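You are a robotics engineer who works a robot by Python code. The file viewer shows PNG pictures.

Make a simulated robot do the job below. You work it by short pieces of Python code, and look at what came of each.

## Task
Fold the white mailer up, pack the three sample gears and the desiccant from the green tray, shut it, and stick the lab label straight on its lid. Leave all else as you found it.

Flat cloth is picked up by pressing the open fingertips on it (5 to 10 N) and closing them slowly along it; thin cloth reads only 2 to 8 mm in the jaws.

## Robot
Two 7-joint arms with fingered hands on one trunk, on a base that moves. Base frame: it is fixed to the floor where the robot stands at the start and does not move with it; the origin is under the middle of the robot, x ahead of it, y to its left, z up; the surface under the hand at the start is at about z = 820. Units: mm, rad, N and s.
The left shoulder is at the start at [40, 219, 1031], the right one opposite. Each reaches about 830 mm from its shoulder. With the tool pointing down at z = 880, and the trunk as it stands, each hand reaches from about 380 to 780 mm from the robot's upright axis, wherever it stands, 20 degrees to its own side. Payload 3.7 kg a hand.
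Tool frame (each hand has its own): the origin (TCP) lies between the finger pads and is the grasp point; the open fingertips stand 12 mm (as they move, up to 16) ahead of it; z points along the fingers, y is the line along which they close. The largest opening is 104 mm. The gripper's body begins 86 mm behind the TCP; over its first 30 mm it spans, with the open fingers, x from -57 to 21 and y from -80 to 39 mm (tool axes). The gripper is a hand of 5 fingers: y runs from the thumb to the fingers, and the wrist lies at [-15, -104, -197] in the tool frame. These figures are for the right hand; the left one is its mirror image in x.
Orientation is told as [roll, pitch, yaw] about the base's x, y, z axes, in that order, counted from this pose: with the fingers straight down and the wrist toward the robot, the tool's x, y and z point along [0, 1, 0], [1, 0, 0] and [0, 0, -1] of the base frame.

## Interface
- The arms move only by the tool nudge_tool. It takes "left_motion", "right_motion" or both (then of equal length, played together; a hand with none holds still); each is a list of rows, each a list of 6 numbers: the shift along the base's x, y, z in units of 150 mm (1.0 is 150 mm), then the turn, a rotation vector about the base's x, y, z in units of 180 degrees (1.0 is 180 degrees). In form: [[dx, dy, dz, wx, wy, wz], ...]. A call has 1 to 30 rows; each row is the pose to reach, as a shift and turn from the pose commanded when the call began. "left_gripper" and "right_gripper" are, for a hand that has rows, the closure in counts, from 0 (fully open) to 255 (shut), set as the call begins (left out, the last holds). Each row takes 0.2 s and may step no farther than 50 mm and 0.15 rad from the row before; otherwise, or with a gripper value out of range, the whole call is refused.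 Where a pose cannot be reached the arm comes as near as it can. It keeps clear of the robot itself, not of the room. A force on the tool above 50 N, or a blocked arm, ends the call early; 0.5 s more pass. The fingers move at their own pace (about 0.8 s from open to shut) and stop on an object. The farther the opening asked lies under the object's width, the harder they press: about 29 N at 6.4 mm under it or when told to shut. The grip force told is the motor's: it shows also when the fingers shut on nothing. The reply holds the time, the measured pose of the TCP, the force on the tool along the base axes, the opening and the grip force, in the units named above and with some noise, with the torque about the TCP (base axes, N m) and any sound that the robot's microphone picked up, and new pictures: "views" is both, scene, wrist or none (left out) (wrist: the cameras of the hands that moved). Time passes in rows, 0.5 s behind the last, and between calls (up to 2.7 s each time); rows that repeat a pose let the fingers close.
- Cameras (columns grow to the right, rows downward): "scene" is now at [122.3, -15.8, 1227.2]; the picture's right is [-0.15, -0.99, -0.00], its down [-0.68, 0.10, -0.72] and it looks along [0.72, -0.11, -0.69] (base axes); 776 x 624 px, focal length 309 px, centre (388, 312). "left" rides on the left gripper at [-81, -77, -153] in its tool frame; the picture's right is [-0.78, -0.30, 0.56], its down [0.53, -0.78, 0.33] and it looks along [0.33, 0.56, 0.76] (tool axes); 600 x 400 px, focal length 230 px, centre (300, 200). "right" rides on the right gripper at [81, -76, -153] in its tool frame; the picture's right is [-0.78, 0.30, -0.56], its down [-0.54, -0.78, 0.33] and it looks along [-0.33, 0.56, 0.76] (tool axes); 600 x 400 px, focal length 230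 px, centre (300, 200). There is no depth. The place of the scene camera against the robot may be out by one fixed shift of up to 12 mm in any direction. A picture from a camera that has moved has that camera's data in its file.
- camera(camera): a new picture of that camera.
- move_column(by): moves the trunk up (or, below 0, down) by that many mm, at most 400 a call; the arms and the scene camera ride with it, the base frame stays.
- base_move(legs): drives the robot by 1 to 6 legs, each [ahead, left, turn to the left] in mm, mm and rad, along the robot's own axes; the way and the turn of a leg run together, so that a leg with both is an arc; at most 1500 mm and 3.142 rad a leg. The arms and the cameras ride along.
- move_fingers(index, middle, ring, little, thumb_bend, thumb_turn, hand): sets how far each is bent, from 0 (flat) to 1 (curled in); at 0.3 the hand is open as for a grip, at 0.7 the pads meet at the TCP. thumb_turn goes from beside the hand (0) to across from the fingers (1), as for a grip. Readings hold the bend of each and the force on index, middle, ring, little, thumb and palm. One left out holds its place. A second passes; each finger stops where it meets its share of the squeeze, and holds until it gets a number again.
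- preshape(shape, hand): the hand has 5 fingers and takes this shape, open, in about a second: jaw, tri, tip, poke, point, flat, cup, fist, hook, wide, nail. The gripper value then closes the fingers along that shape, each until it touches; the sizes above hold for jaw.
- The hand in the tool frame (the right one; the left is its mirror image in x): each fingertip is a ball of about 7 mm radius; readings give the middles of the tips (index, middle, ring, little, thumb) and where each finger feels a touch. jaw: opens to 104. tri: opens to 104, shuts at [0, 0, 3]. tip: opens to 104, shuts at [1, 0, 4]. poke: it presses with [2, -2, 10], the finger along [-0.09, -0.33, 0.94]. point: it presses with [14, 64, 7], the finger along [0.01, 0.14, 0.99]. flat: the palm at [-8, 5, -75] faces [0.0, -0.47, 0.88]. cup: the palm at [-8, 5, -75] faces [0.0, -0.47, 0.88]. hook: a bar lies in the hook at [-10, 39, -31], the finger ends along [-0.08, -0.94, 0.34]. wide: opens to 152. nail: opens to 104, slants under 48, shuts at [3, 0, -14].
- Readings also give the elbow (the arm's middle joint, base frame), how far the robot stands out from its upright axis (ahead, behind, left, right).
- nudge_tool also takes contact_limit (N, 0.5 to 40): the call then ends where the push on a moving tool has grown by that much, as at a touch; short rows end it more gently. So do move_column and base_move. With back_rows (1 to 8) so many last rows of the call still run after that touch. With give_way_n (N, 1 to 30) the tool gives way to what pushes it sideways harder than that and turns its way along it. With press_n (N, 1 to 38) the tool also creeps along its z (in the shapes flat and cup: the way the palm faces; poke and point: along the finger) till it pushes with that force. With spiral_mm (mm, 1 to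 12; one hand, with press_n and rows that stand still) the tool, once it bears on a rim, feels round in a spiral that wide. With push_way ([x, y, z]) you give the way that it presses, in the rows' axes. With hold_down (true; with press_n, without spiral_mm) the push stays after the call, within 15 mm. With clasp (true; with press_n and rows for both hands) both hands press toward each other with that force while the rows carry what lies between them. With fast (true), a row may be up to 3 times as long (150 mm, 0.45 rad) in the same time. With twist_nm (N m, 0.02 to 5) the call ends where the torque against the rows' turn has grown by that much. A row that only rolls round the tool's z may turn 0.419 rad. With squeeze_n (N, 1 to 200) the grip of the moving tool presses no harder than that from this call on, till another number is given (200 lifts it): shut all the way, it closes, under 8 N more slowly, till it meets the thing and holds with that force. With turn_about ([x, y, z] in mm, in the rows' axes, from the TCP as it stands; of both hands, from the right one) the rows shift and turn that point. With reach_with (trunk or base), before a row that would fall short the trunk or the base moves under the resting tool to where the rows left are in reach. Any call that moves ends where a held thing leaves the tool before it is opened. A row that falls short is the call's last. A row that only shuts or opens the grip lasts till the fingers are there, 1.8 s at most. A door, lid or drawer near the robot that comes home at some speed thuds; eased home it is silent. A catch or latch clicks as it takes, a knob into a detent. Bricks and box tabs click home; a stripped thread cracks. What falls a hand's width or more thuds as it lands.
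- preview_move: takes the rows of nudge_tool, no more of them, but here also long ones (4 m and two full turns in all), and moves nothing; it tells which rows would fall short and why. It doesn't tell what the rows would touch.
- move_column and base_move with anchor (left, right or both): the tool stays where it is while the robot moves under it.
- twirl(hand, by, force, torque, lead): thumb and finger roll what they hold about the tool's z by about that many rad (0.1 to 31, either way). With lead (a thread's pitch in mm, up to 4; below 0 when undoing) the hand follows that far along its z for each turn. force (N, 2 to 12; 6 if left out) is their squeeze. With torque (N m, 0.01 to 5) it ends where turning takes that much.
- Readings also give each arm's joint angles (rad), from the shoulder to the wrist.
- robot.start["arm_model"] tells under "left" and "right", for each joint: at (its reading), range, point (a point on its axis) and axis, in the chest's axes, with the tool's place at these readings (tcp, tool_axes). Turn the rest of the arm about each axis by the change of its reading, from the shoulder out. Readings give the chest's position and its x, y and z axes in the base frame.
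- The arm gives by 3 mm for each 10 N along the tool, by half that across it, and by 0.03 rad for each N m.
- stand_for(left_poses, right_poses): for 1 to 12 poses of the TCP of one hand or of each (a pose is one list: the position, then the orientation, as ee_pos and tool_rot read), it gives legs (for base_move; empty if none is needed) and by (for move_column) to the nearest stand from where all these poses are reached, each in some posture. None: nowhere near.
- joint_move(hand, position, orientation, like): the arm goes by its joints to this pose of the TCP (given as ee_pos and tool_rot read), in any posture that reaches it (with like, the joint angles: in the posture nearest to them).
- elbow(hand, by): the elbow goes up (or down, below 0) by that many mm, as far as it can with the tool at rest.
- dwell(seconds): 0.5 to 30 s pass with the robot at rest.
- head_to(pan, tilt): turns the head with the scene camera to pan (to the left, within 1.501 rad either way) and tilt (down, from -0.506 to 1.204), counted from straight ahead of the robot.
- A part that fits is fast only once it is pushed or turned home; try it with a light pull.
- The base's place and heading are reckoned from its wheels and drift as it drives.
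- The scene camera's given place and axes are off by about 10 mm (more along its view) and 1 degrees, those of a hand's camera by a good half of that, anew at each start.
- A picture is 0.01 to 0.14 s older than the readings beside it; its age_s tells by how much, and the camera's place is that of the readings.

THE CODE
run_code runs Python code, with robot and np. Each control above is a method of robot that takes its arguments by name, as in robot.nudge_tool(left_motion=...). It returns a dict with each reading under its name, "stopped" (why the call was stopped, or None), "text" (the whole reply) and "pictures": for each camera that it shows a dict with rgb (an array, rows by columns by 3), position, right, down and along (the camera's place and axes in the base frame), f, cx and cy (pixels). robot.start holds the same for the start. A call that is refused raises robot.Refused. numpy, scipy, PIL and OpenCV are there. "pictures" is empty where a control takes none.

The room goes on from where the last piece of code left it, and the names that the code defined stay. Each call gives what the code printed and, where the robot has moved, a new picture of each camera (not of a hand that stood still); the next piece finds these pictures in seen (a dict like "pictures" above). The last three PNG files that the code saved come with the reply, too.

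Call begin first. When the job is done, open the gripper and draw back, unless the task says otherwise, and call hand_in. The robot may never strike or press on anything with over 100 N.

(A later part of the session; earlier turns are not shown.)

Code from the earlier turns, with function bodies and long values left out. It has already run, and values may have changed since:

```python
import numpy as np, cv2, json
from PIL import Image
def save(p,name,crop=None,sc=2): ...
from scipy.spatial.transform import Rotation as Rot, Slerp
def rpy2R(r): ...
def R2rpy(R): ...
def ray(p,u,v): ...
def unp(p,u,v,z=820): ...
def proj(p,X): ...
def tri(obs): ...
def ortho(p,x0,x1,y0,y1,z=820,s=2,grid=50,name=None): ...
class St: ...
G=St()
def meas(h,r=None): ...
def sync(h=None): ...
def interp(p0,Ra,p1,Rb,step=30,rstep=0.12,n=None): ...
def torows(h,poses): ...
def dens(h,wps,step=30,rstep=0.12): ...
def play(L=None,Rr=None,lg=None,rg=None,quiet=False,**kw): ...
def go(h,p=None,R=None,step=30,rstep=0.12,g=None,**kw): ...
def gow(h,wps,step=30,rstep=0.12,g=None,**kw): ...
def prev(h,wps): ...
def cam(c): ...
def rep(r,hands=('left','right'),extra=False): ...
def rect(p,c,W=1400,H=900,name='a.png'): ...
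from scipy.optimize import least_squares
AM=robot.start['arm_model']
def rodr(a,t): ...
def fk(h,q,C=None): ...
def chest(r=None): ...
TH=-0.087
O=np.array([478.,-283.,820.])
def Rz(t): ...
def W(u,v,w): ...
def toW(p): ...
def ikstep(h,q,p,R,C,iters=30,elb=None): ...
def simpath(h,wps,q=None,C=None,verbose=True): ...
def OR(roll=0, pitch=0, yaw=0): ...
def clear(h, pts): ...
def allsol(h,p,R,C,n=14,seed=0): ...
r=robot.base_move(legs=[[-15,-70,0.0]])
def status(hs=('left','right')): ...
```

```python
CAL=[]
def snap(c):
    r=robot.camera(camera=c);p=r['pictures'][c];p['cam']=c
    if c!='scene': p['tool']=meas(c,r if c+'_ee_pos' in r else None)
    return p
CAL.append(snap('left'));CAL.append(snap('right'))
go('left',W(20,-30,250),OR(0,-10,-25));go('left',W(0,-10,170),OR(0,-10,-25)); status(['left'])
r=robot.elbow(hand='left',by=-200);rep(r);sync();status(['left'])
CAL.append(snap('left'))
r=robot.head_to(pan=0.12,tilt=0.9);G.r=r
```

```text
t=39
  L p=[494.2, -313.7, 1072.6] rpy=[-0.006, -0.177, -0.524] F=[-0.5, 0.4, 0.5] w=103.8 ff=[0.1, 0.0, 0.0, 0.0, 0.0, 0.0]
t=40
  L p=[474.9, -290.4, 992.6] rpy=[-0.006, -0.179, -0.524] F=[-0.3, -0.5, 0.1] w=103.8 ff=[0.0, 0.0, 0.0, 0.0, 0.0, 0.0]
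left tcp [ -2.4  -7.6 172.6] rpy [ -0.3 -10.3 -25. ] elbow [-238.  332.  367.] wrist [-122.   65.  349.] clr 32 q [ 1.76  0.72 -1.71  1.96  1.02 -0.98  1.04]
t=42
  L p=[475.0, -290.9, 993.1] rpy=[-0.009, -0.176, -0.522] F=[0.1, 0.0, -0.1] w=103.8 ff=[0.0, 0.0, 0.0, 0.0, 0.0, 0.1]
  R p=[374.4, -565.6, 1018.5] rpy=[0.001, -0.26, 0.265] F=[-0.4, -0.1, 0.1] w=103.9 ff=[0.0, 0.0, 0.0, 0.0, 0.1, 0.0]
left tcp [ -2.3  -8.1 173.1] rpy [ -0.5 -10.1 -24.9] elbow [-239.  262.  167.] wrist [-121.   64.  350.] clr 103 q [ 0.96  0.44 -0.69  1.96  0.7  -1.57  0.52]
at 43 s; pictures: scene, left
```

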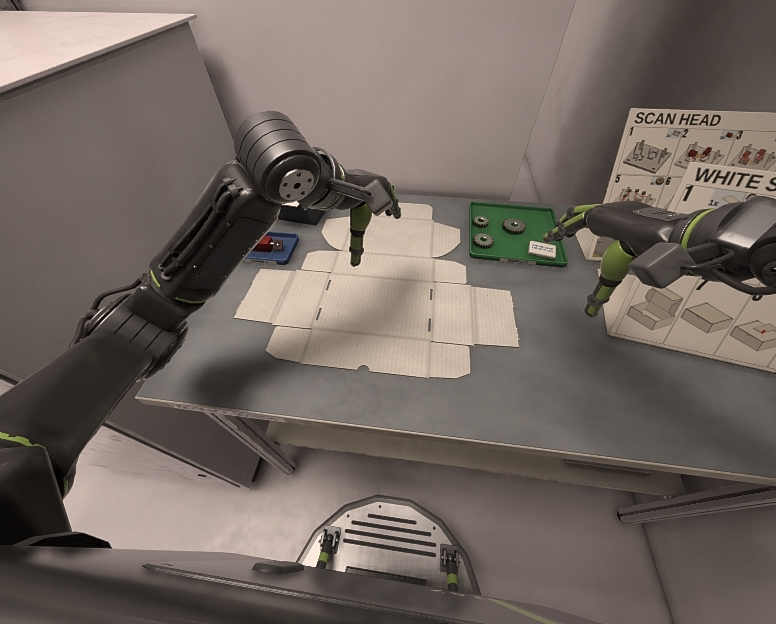

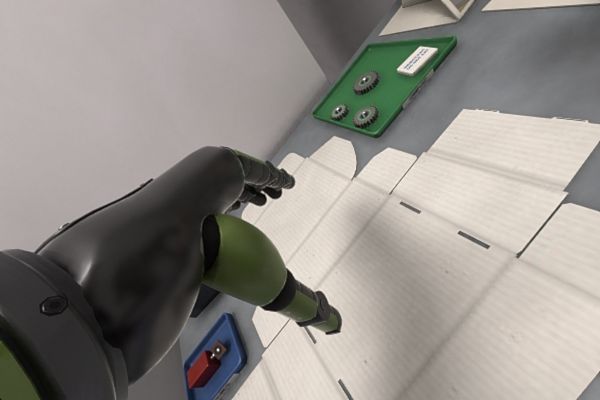

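```python
def hold(h,n=3,g=None,**kw):
    ps=[G.cmd[h]]*n
    return play(L=ps,lg=g,**kw) if h=='left' else play(Rr=ps,rg=g,**kw)
def shape(h,s,g=None):
    r=robot.preshape(shape=s,hand=h);G.r=r
    if g is not None: r=hold(h,5,g,quiet=True)
    print(h,s,g,'w',r[h+'_width'],'tips',r[h+'_fingertips'],'bend',r[h+'_bend'])
    return r
CAL.append(snap('scene'))
go('left',W(-40,90,170),OR(0,-10,-25))
CAL.append(snap('left'))
go('right',W(20,-140,170),OR(0,0,10));status()
CAL.append(snap('right'))
shape('right','nail')
ims=[]
for g in (0,100,140,180,220,255):
    r=hold('right',5,g,quiet=True);print(g,r['right_width'],r['right_fingertips'],r['right_bend'])
    pl=snap('left');ps=snap('scene');
    c=proj(pl,meas('right')[0]).astype(int);c2=proj(ps,meas('right')[0]).astype(int)
    ims.append((pl,ps,c,c2))
def crop(p,c,hw=50,sc=4):
    im=cv2.getRectSubPix(np.ascontiguousarray(p['rgb']),(2*hw,2*hw),(float(c[0]),float(c[1])))
    return cv2.resize(im,None,fx=sc,fy=sc,interpolation=cv2.INTER_CUBIC)
Image.fromarray(np.vstack([np.hstack([crop(a,c,55,4) for a,b,c,d in ims[i:i+3]]) for i in(0,3)])).save('a.png')
```

```text
t=44
  L p=[447.2, -190.3, 986.8] rpy=[0.002, -0.172, -0.525] F=[0.1, -0.4, -0.1] w=103.8 ff=[0.0, 0.0, 0.0, 0.0, 0.1, 0.0]
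t=47
  R p=[486.8, -424.1, 989.8] rpy=[0.0, 0.001, 0.088] F=[0.2, -0.5, 0.2] w=103.9 ff=[0.0, 0.0, 0.0, 0.0, 0.0, 0.0]
left tcp [-38.8  88.9 166.9] rpy [  0.3 -10.1 -25.3] elbow [-301.  344.  163.] wrist [-157.  162.  344.] clr 21 q [ 0.79  0.72 -0.48  2.14  0.87 -1.52  0.42]
right tcp [  21.  -139.8  169.8] rpy [ 0.   0.1 10. ] elbow [-200. -401.  226.] wrist [ -79. -172.  368.] clr 133 q [ 1.21  0.38 -0.93  1.73 -2.4   1.68 -2.33]
right nail None w 103.4 tips [[0.9, 57.8, 3.2], [-9.4, -4.4, -46.0], [-24.8, -7.5, -52.7], [-36.9, -8.7, -56.0], [0.3, -59.5, 2.4]] bend [0.31, 0.92, 0.93, 0.93, 0.3, 0.97]
0 104.0 [[-0.4, 58.3, 1.8], [-9.1, -4.2, -47.4], [-25.6, -7.5, -56.6], [-35.9, -8.3, -60.7], [0.3, -60.0, 2.3]] [0.3, 0.93, 0.95, 0.96, 0.3, 0.97]
100 63.1 [[0.4, 38.4, -2.3], [-8.2, -3.9, -46.5], [-25.5, -6.8, -54.6], [-37.1, -8.5, -61.5], [-0.7, -40.8, -3.9]] [0.48, 0.93, 0.95, 0.96, 0.38, 1.0]
140 47.5 [[1.9, 29.7, -14.1], [-9.0, -4.3, -47.2], [-25.5, -6.8, -54.6], [-36.1, -8.5, -61.8], [0.9, -30.9, -14.4]] [0.61, 0.93, 0.95, 0.96, 0.39, 1.0]
180 31.7 [[2.2, 22.5, -14.3], [-9.0, -4.3, -47.2], [-25.5, -6.8, -54.6], [-37.7, -8.4, -61.8], [2.1, -23.1, -15.3]] [0.7, 0.93, 0.95, 0.96, 0.5, 1.0]
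220 13.7 [[2.5, 14.1, -14.0], [-9.0, -4.3, -47.2], [-25.5, -6.8, -54.6], [-35.7, -7.6, -62.8], [1.7, -15.0, -15.0]] [0.73, 0.93, 0.95, 0.96, 0.5, 1.0]
255 0.0 [[4.4, 2.6, -14.2], [-8.2, -4.0, -56.1], [-25.1, -6.9, -62.5], [-35.7, -6.9, -69.0], [2.4, -6.2, -15.7]] [0.77, 0.99, 1.0, 1.0, 0.52, 1.0]
at 58 s; pictures: scene, right, left, a.png
```

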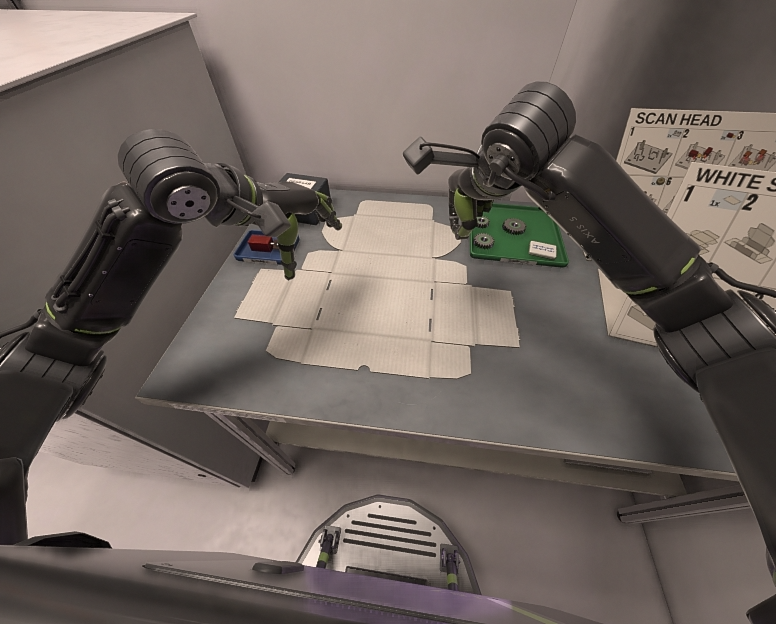

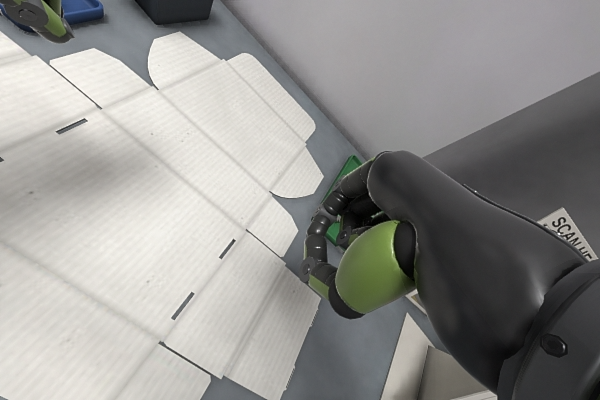

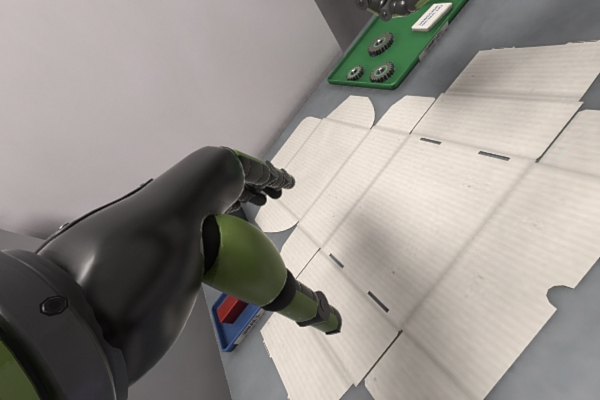

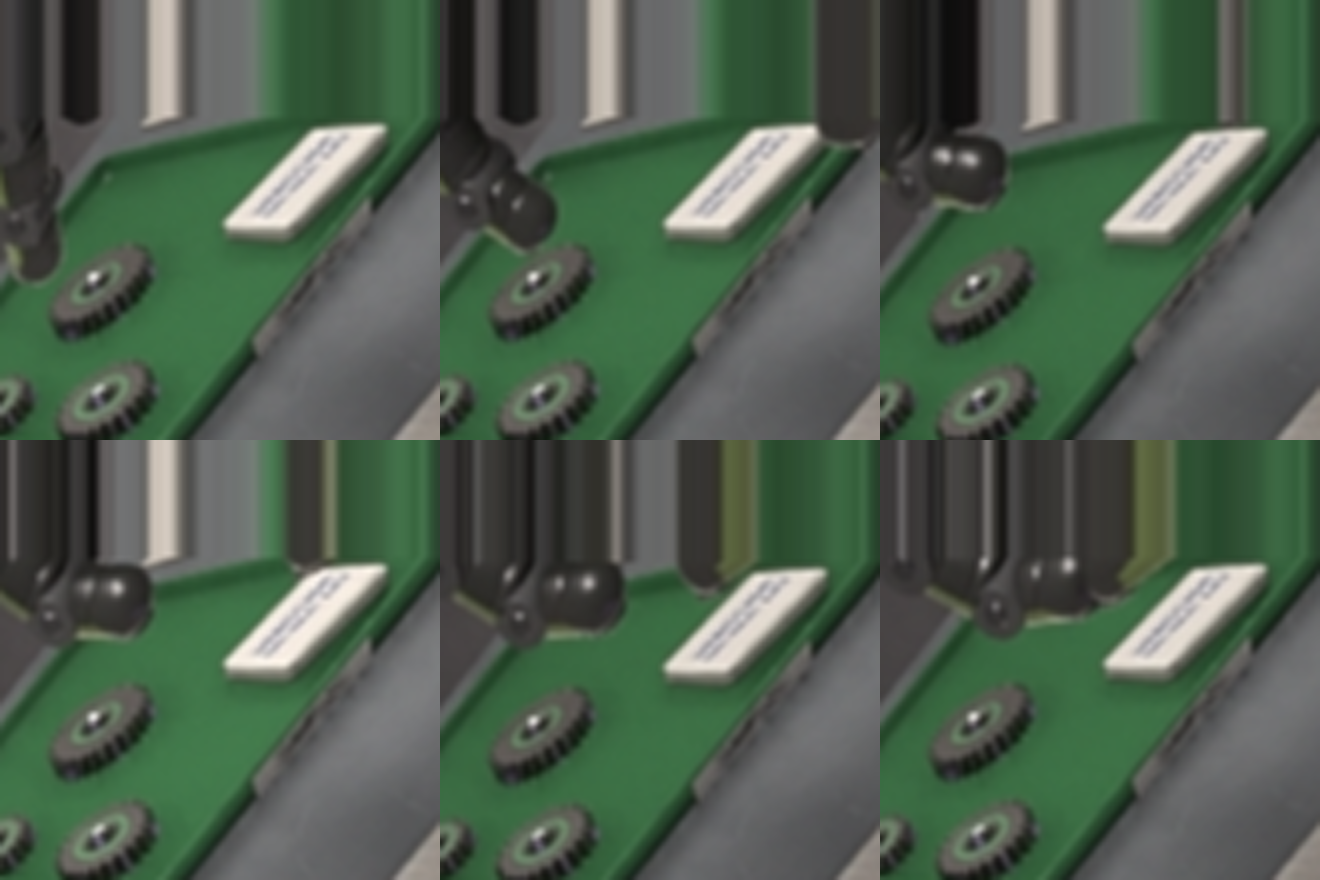

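```python
go('right',W(0,-60,60),OR(0,0,10),g=140);status(['right'])
CAL.append(snap('right'))
ims=[]
for g in (0,140,200):
    r=hold('right',5,g,quiet=True);print(g,r['right_width'],r['right_fingertips'],r['right_bend'])
    pl=snap('left');ps=snap('scene');
    c=proj(pl,meas('right')[0]).astype(int);c2=proj(ps,meas('right')[0]).astype(int)
    ims.append((pl,ps,c,c2))
Image.fromarray(np.vstack([np.hstack([crop(a,c+[0,-25],60,4) for a,b,c,d in ims]),np.hstack([crop(b,d+[0,-25],60,4) for a,b,c,d in ims])])).save('a.png')
```

```text
t=60
  R p=[472.8, -343.8, 880.6] rpy=[0.0, 0.001, 0.09] F=[0.1, 0.4, 0.5] w=47.5 ff=[0.1, 0.0, 0.1, 0.0, 0.1, 0.1]
right tcp [  0.1 -61.   60.6] rpy [-0.   0.1 10.1] elbow [-213. -355.  175.] wrist [-101.  -94.  258.] clr 112 q [ 1.05  0.24 -1.12  1.67 -2.62  1.54 -2.17]
0 94.5 [[0.4, 54.0, 3.4], [-7.6, -4.3, -46.8], [-24.8, -7.0, -56.4], [-37.0, -7.6, -61.6], [0.0, -59.6, 1.0]] [0.33, 0.93, 0.95, 0.96, 0.34, 0.97]
140 46.8 [[0.6, 30.4, -14.5], [-8.9, -4.3, -46.9], [-25.0, -7.5, -54.8], [-36.0, -8.5, -61.9], [1.0, -31.3, -15.4]] [0.6, 0.93, 0.95, 0.96, 0.39, 1.0]
200 22.1 [[1.6, 17.9, -13.0], [-8.9, -4.3, -46.9], [-25.0, -7.5, -54.8], [-36.0, -8.5, -61.9], [0.8, -18.8, -15.0]] [0.72, 0.93, 0.95, 0.96, 0.5, 1.0]
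at 70 s; pictures: scene, right, a.png
```

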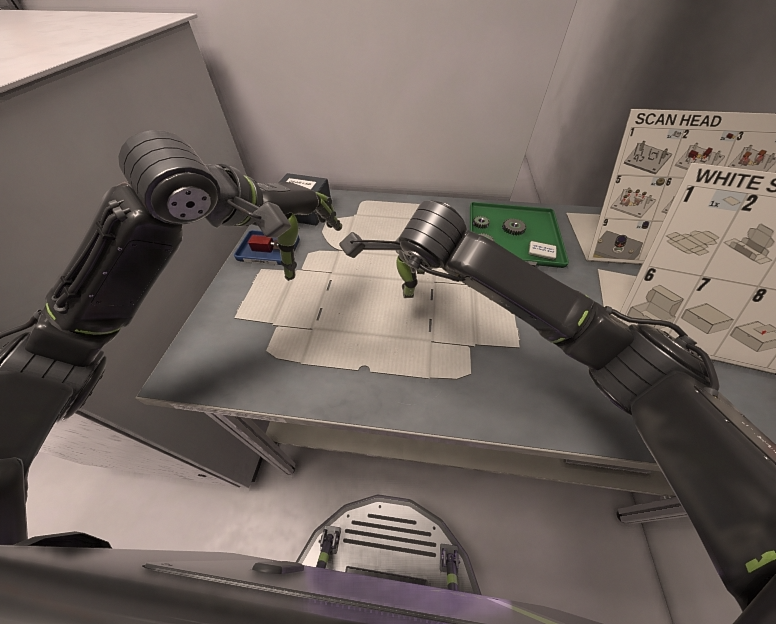

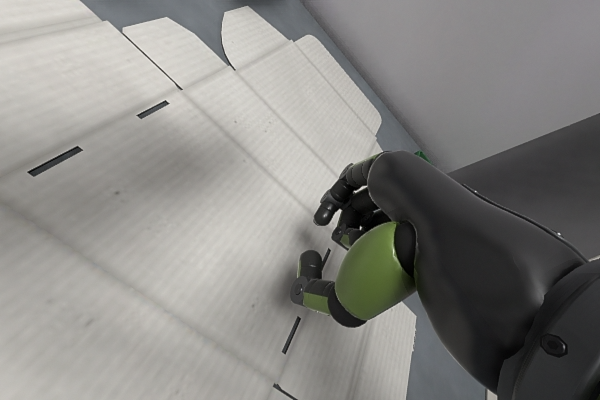

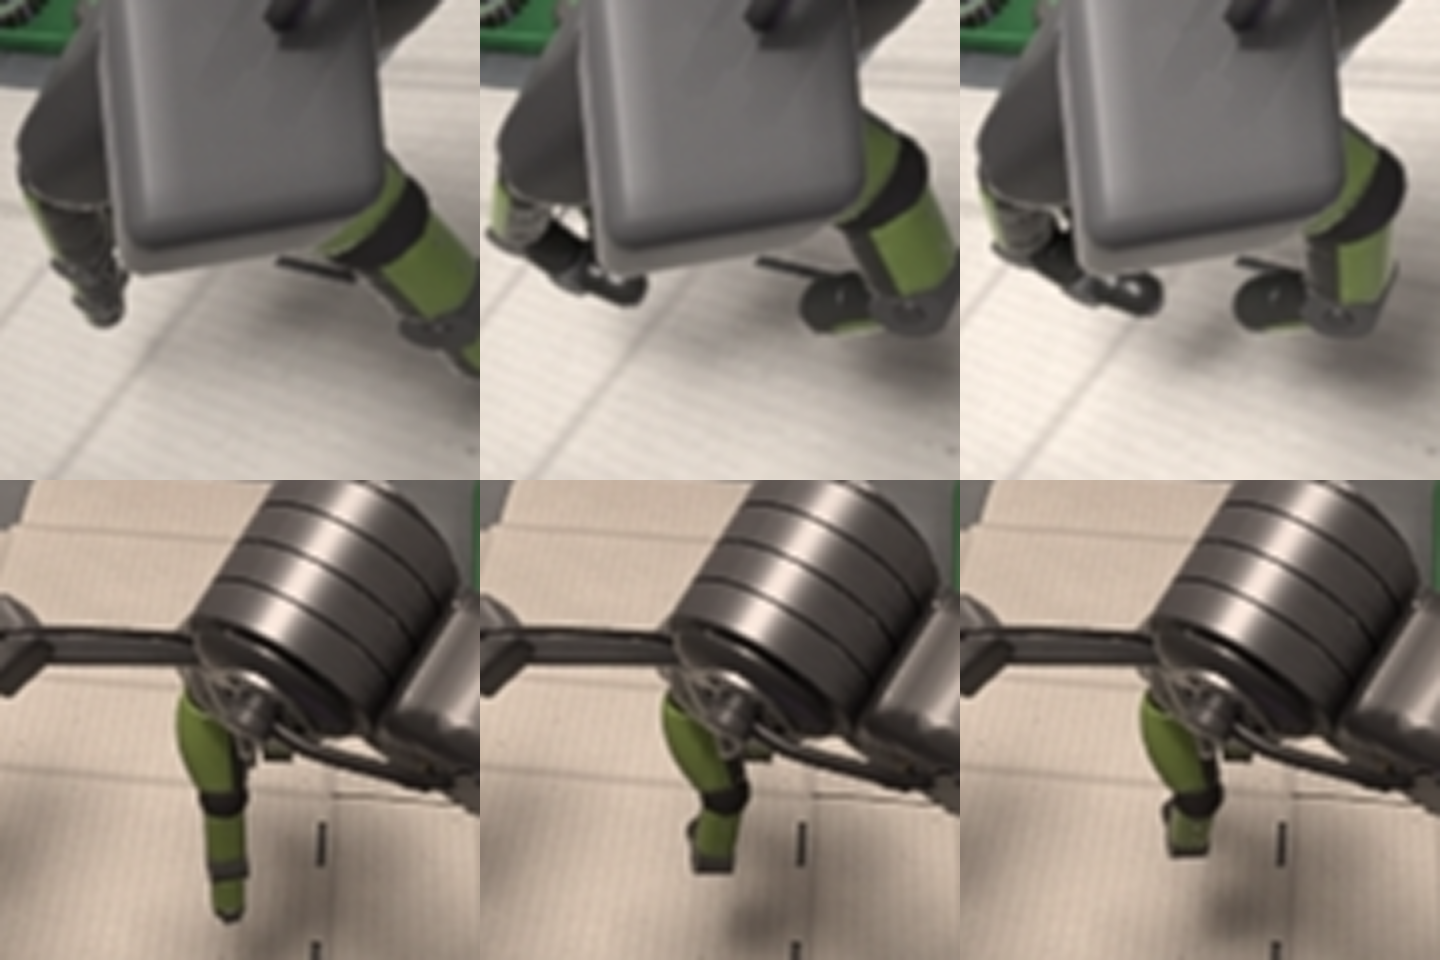

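```python
def touch(h,d,lim=3,step=2.5,quiet=True,**kw):
    p,R=G.cmd[h]
    r=go(h,p+np.array(d,float),R,step=step,contact_limit=lim,quiet=True,**kw)
    return r
def force(h,t=0.6):
    r=robot.dwell(seconds=t);G.r=r;return np.array(r[h+'_ft_force'])
def tipsW(h,r=None):
    r=r or G.r;p,R=meas(h,r);return toW(p+np.array(r[h+'_fingertips'])@R.T)
shape('right','poke')
go('right',W(0,-60,30),OR(0,0,10),quiet=True)
r=touch('right',(0,0,-30),3,1.5);print(force('right'),tipsW('right')[0],toW(meas('right')[0]),G.r['right_finger forces'])
CAL.append(snap('right'))
go('right',W(0,-60,40),quiet=True);go('right',W(-190,-100,30),OR(0,0,10),quiet=True)
CAL.append(snap('right'))
r=touch('right',(0,0,-30),3,1.5);print(force('right'),tipsW('right')[0],toW(meas('right')[0]),G.r['right_finger forces'])
status()
```

```text
right poke None w 0.0 tips [[1.9, 5.8, 5.0], [-8.4, -3.1, -44.2], [-25.3, -6.8, -52.0], [-38.3, -8.7, -55.4], [10.9, -0.1, -37.0]] bend [0.67, 0.91, 0.93, 0.92, 1.0, 0.93]
t=76 STOP: stopped in row 14 (right hand): the force on the tool changed by as much as was asked; the commanded pose now lies on the row's line, as far along as the tool got
  R p=[472.4, -343.8, 834.4] rpy=[0.0, -0.001, 0.09] F=[-0.7, 1.3, 0.8] w=0.0 ff=[1.6, 0.0, 0.1, 0.1, 0.1, 0.0]
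  * right_touch: [[4.7, 5.4, 11.5], None, None, None, None]
  * stopped in row 14 (right hand): the force on the tool changed by as much as was asked; the commanded pose now lies on the row's line, as far along as the tool got
[-0.4  0.2  1.4] [  1.1  -59.31  10.8 ] [  0.02 -61.23  14.1 ] [1.7, 0.0, 0.0, 0.0, 0.0, 0.0]
t=83 STOP: stopped in row 14 (right hand): the force on the tool changed by as much as was asked; the commanded pose now lies on the row's line, as far along as the tool got
  R p=[281.5, -365.4, 831.4] rpy=[0.0, 0.001, 0.088] F=[-0.3, -0.4, 1.7] w=0.0 ff=[0.8, 0.0, 0.0, 0.0, 0.1, 0.0]
  * right_touch: [[4.6, 2.3, 11.4], None, None, None, None]
  * stopped in row 14 (right hand): the force on the tool changed by as much as was asked; the commanded pose now lies on the row's line, as far along as the tool got
[-1.4  0.8  0.6] [-189.3   -97.45    8.4 ] [-188.71  -99.07   11.1 ] [0.0, 0.0, 0.1, 0.1, 0.0, 0.1]
left tcp [-38.9  88.8 166.9] rpy [  0.3 -10.1 -25.3] elbow [-298.  343.  163.] wrist [-159.  162.  344.] clr 22 q [ 0.8   0.72 -0.48  2.14  0.88 -1.52  0.42]
right tcp [-188.7  -99.1   11.1] rpy [-0.   0.1 10.1] elbow [-214. -418.  215.] wrist [-291. -132.  209.] clr 139 q [ 1.21  0.44 -1.71  2.33 -2.65  1.67 -1.46]
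at 84 s; pictures: scene, right
```

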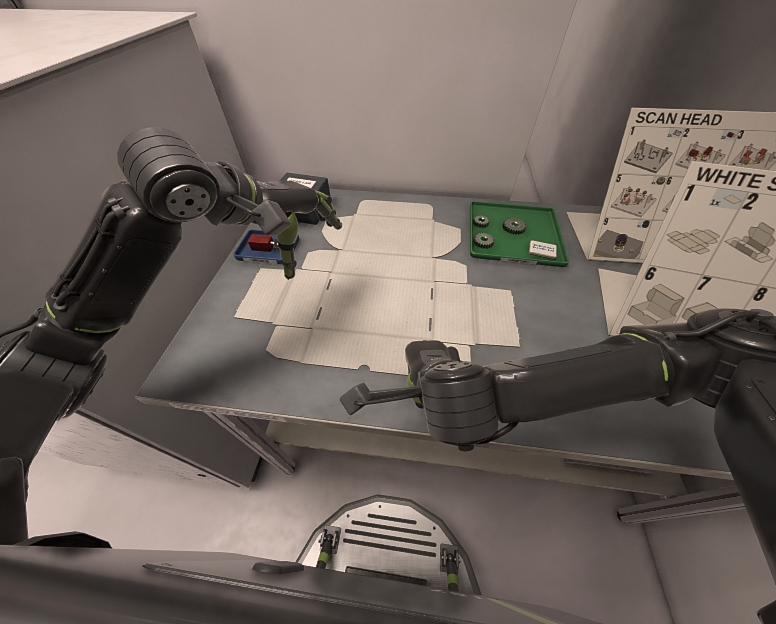

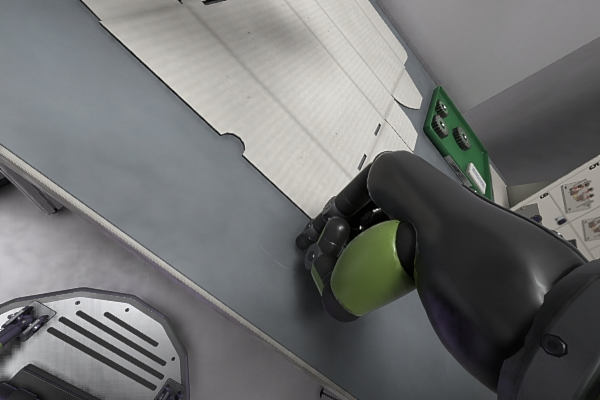

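```python
go('right',W(-150,-100,60),quiet=True)
go('right',W(0,-170,100),OR(0,0,50),quiet=True);CAL.append(snap('right'))
go('right',W(20,-120,150),OR(0,10,20),quiet=True);CAL.append(snap('right'))
go('right',W(-20,-280,170),OR(0,0,20),quiet=True);CAL.append(snap('right'))
go('left',W(20,60,60),OR(0,0,-10),quiet=True);CAL.append(snap('left'));status()
go('left',W(0,90,100),OR(0,0,-50),quiet=True);CAL.append(snap('left'));status(['left'])
go('left',W(-40,90,170),OR(0,-10,-25),quiet=True)
def orthoW(p,u0=-200,u1=420,v0=-330,v1=330,w=3,s=2,grid=0,name=None):
    us=u1-np.arange(int((u1-u0)*s))/s;vs=v1-np.arange(int((v1-v0)*s))/s
    U,V=np.meshgrid(us,vs,indexing='ij')
    P=O+np.stack([U,V,np.full_like(U,w)],-1)@Rz(TH).T
    uv=proj(p,P).astype(np.float32)
    uv[((P-p['position'])@p['along'])<1]=-100
    im=cv2.remap(np.ascontiguousarray(p['rgb']),uv[...,0],uv[...,1],cv2.INTER_CUBIC)
    if grid:
        for x in range(int(np.ceil(u0/grid))*grid,int(u1)+1,grid):
            r_=int((u1-x)*s); cv2.putText(im,str(x),(2,r_+4),0,0.4,(255,255,0),1)
            for y in range(int(np.ceil(v0/grid))*grid,int(v1)+1,grid):
                cv2.drawMarker(im,(int((v1-y)*s),r_),(255,0,0),cv2.MARKER_CROSS,6,1)
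        for y in range(int(np.ceil(v0/grid))*grid,int(v1)+1,grid):
            cv2.putText(im,str(y),(int((v1-y)*s)-14,12),0,0.4,(255,255,0),1)
    if name: Image.fromarray(im).save(name)
    return im
ims=[orthoW(p,s=0.55) for p in CAL];print([p['cam'] for p in CAL])
while len(ims)%4: ims.append(ims[0]*0)
Image.fromarray(np.vstack([np.hstack(ims[i:i+4]) for i in range(0,len(ims),4)])).save('a.png')
orthoW(CAL[0],grid=50,name='b.png');
```

```text
left tcp [21.9 58.  57.4] rpy [  0.3  -0.2 -10.1] elbow [-269.  277.  135.] wrist [-80.  90. 254.] clr 69 q [ 0.8   0.48 -0.7   1.79  0.55 -1.52  0.58]
right tcp [ -19.7 -281.5  168.4] rpy [-0.1  0.1 19.6] elbow [-302. -554.  331.] wrist [-114. -330.  367.] clr 135 q [ 1.63  1.   -1.48  1.95 -1.87  1.16 -2.48]
left tcp [ 0.2 89.8 98.4] rpy [  0.4  -0.3 -50.2] elbow [-276.  323.  164.] wrist [-56. 178. 295.] clr 43 q [ 0.87  0.65 -0.6   1.71  1.16 -1.43 -0.21]
['left', 'right', 'left', 'scene', 'left', 'right', 'right', 'right', 'right', 'right', 'right', 'right', 'left', 'left']
at 94 s; pictures: scene, right, a.png, b.png
```

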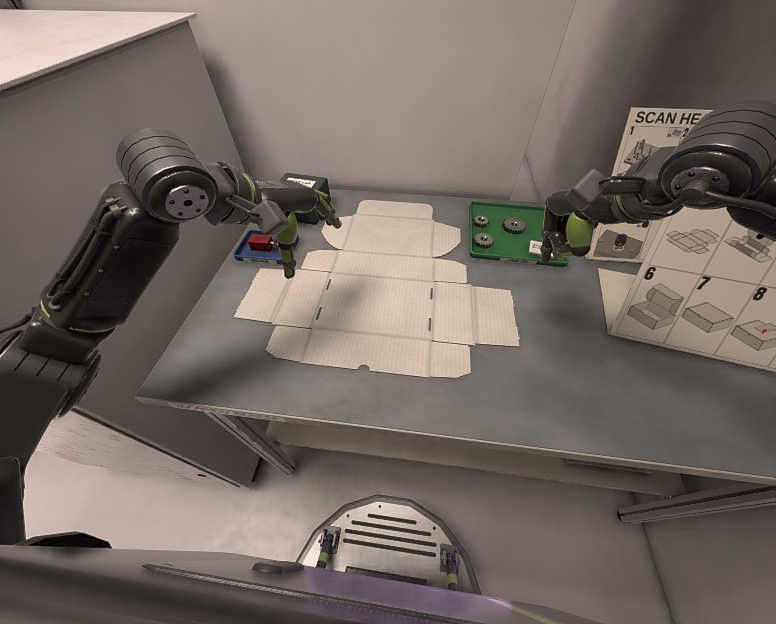

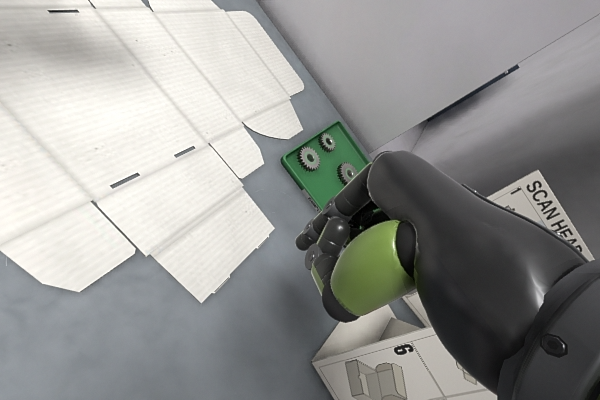

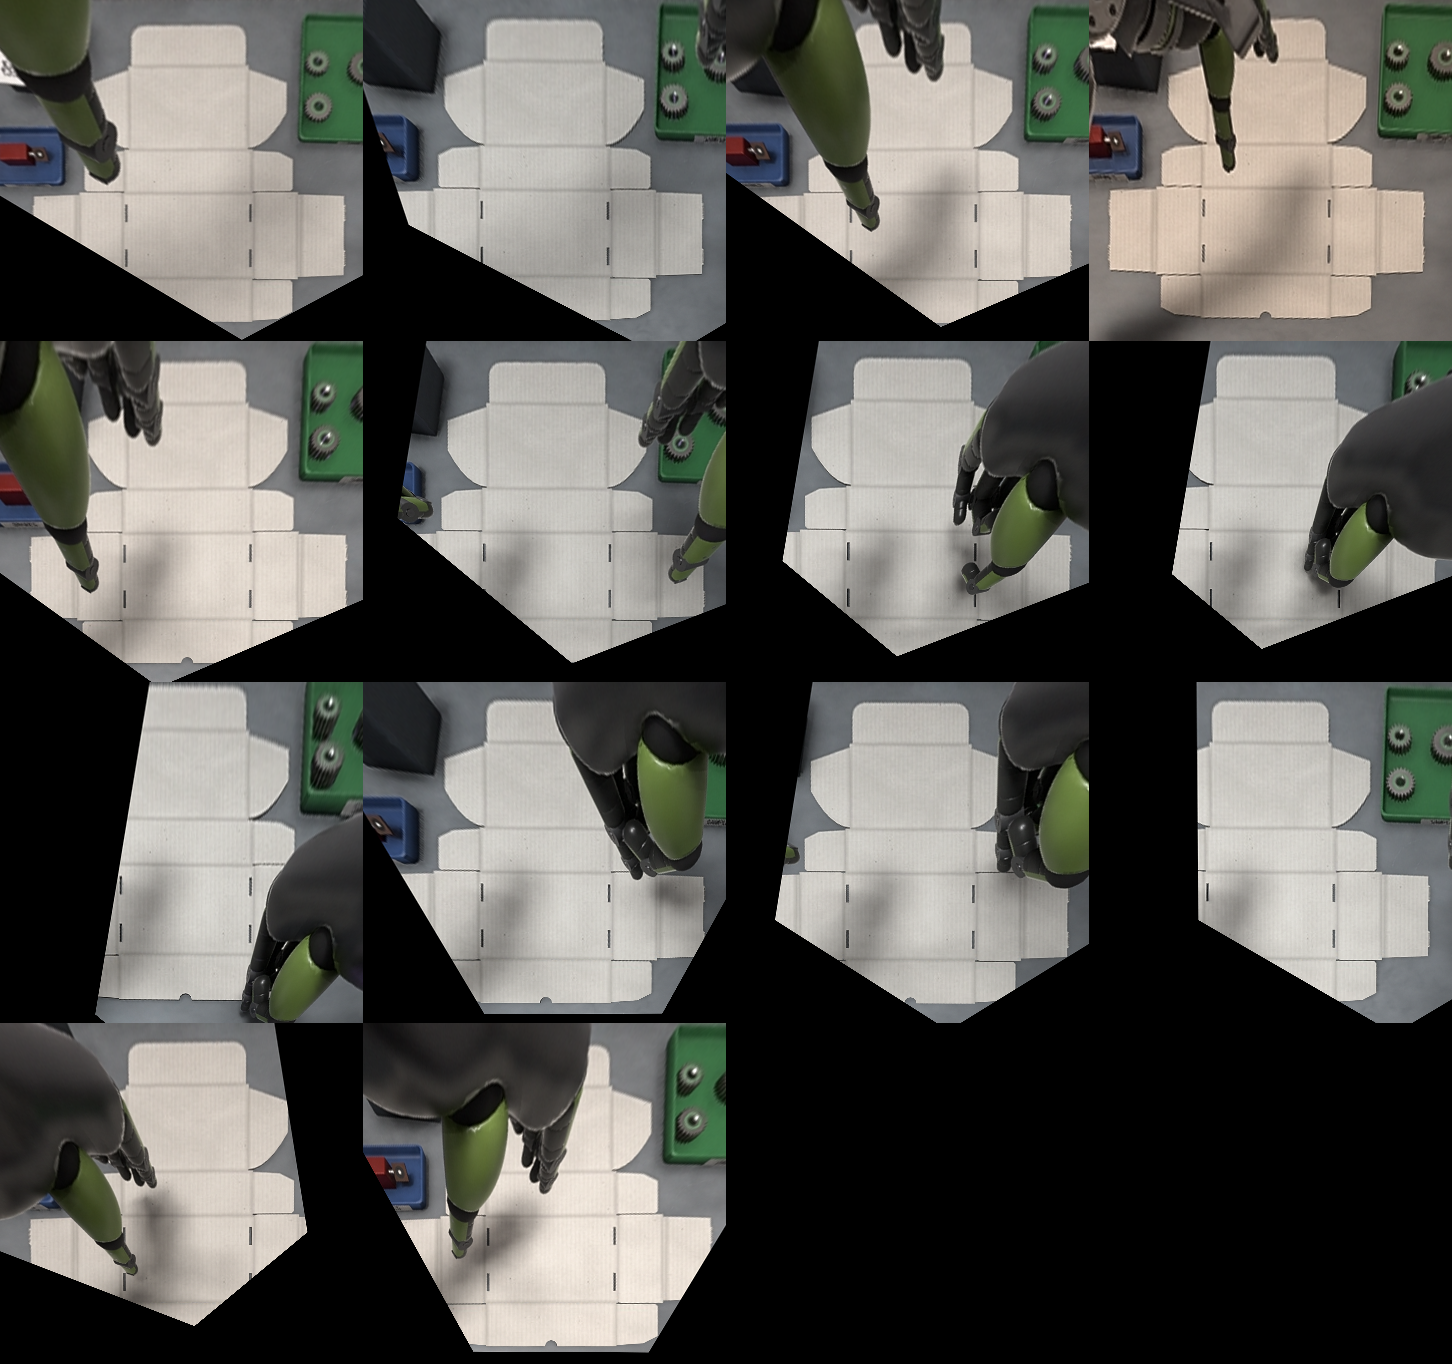

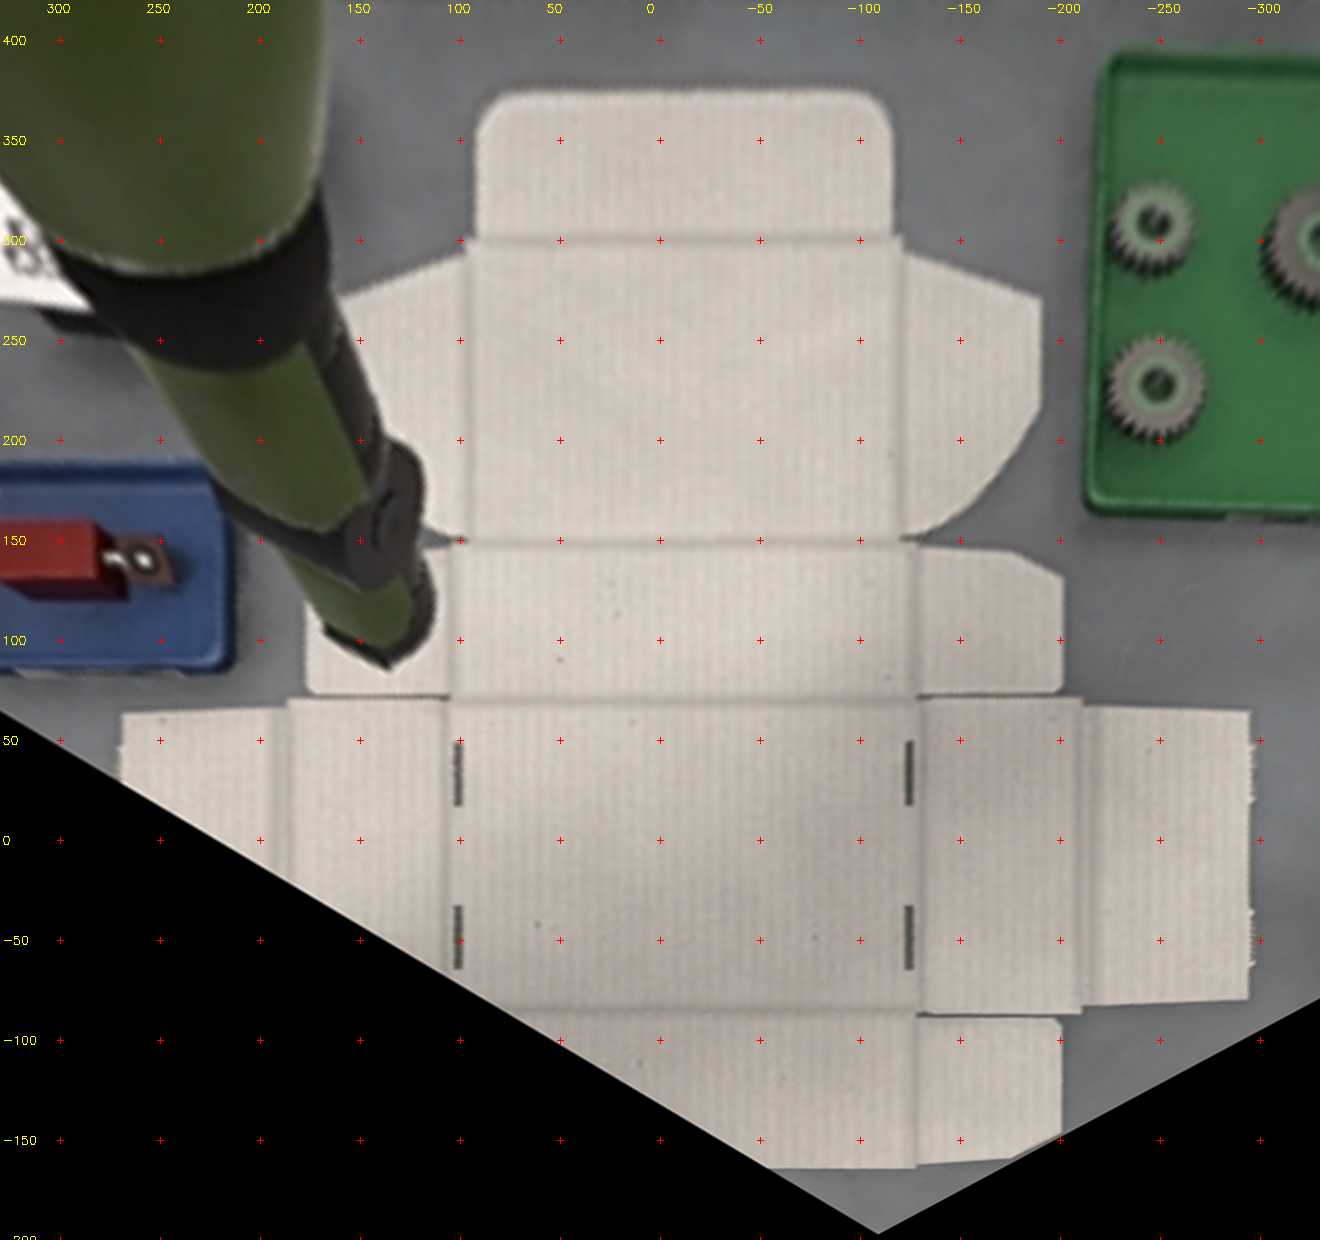

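```python
CAL.append(snap('scene'));CAL.append(snap('left'))
ref=cv2.cvtColor(orthoW(CAL[-2]),cv2.COLOR_RGB2GRAY)
FE=[(33,123),(-50,123),(33,-108),(-50,-108),(-160,8),(-86,-195),(-84,-282),(66,-282),(72,-195),(148,-115),(148,122),(275,-177),(275,185),(-86,205),(72,205),(-84,292),(66,292),(-150,-180),(-150,195),(375,-95),(375,105),(140,-180),(140,195)]
def px(u,v,s=2): return int(round((330-v)*s)),int(round((420-u)*s))
obs=[]
for i,p in enumerate(CAL):
    g=cv2.cvtColor(orthoW(p),cv2.COLOR_RGB2GRAY)
    gp=cv2.copyMakeBorder(g,100,100,100,100,cv2.BORDER_CONSTANT)
    for j,(u,v) in enumerate(FE):
        c,r_=px(u,v);hw=44
        T=cv2.getRectSubPix(ref,(2*hw+1,2*hw+1),(c,r_))
        S=gp[r_+100-hw-50:r_+100+hw+51,c+100-hw-50:c+100+hw+51]
        M=cv2.matchTemplate(cv2.GaussianBlur(S,(0,0),1.5),cv2.GaussianBlur(T,(0,0),1),cv2.TM_CCOEFF_NORMED)
        _,mx,_,l=cv2.minMaxLoc(M)
        if mx>(0.8 if j<4 else 0.93) and 0<l[0]<100 and 0<l[1]<100:
            if S[l[1]:l[1]+2*hw,l[0]:l[0]+2*hw].min()<5: continue
            X=W(u-(l[1]-50)/2,v-(l[0]-50)/2,3);obs.append((i,j,proj(p,X)))
print(len(obs))
CI={'left':0,'right':1,'scene':2}
def corr(p,x):
    B=np.stack([p['right'],p['down'],p['along']],1)
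    B2=B@Rot.from_rotvec(x[3:6]).as_matrix()
    q=dict(p);q['position']=p['position']+B@x[:3];q['right'],q['down'],q['along']=B2.T;return q
def res(x):
    cs=[corr(p,x[6*CI[p['cam']]:][:6]) for p in CAL];F=x[18:].reshape(-1,3)
    e=[proj(cs[i],W(*F[j]))-uv for i,j,uv in obs]
    pr=[x[0:3]/6,x[3:6]/0.012,x[6:9]/6,x[9:12]/0.012,x[12:15]/12,x[15:18]/0.02,(F[:4,2]-2.5)/0.2,(F[4:,2]-3.5)/2,(F[:,:2]-np.array(FE)).ravel()/50]
    return np.r_[np.concatenate(e)/0.7,np.concatenate(pr)]
x0=np.r_[np.zeros(18),np.c_[np.array(FE),np.full(len(FE),3)].ravel()]
sol=least_squares(res,x0,loss='soft_l1');x=sol.x
print(x[:18].reshape(3,6)*[1,1,1,57,57,57]);print(x[18:].reshape(-1,3))
e=res(x)[:2*len(obs)].reshape(-1,2)*0.7
for i in range(len(CAL)):
    m=[k for k,o in enumerate(obs) if o[0]==i];print(i,CAL[i]['cam'],len(m),np.median(np.linalg.norm(e[m],axis=1)).round(2),np.median(e[m],0))
CX={k:x[6*v:6*v+6].copy() for k,v in CI.items()}
```

```text
170
[[ 0.48  1.19  6.55 -0.37  0.04  0.41]
 [-4.02  0.87  5.95 -0.23 -0.05 -0.39]
 [18.4   6.32  8.34 -0.11 -0.44 -0.25]]
[[  23.78  106.05    2.51]
 [ -57.62  105.52    2.49]
 [  24.08 -120.1     2.56]
 [ -56.94 -120.71    2.54]
 [-164.88   -8.73    3.71]
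 [ -91.92 -205.86    4.4 ]
 [ -89.48 -290.5     3.8 ]
 [  57.   -289.64    3.13]
 [  62.34 -204.32    3.15]
 [ 136.45 -126.      3.13]
 [ 135.38  105.53    2.62]
 [ 259.4  -185.3     3.93]
 [ 275.    185.      3.5 ]
 [ -93.99  185.09    3.48]
 [  60.27  186.19    3.47]
 [ -92.56  270.42    3.47]
 [  54.9   272.51    2.9 ]
 [-154.04 -191.72    3.54]
 [-156.48  174.84    3.48]
 [ 356.66 -104.65    3.62]
 [ 356.06   90.52    3.5 ]
 [ 128.27 -189.34    3.72]
 [ 127.02  176.75    2.88]]
0 left 11 0.51 [-0.26  0.38]
1 right 15 0.21 [ 0.01 -0.01]
2 left 9 0.43 [-0.24  0.15]
3 scene 20 0.19 [-0.  0.]
4 left 12 0.84 [ 0.6  -0.51]
5 right 10 0.42 [0.28 0.3 ]
6 right 6 0.48 [-0.35 -0.06]
7 right 2 0.4 [-0.12 -0.36]
8 right 6 0.91 [-0.86 -0.  ]
9 right 10 0.25 [ 0.02 -0.08]
10 right 10 0.48 [ 0.2  -0.24]
11 right 12 0.32 [0.03 0.25]
12 left 5 0.33 [-0.32 -0.09]
13 left 8 0.39 [-0.27  0.03]
14 scene 22 0.1 [-0.   -0.01]
15 left 12 0.33 [0.2  0.16]
at 94 s; pictures: none, as the robot has not moved
```

```python
O=W(-16.7,-7.3,0);TH=TH-0.002;print(O,TH)
def snap(c):
    r=robot.camera(camera=c);p=r['pictures'][c];p['cam']=c
    return corr(p,CX[c])
CALc=[corr(p,CX[p['cam']]) for p in CAL]
A=orthoW(CALc[0],grid=20,u0=-180,u1=400,v0=-310,v1=20,s=2.4)
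B=orthoW(CALc[1],grid=20,u0=-180,u1=400,v0=-20,v1=310,s=2.4)
Image.fromarray(np.hstack([B,A])).save('a.png')
```

```text
[ 460.73 -288.82  820.  ] -0.089
at 94 s; pictures: a.png
```

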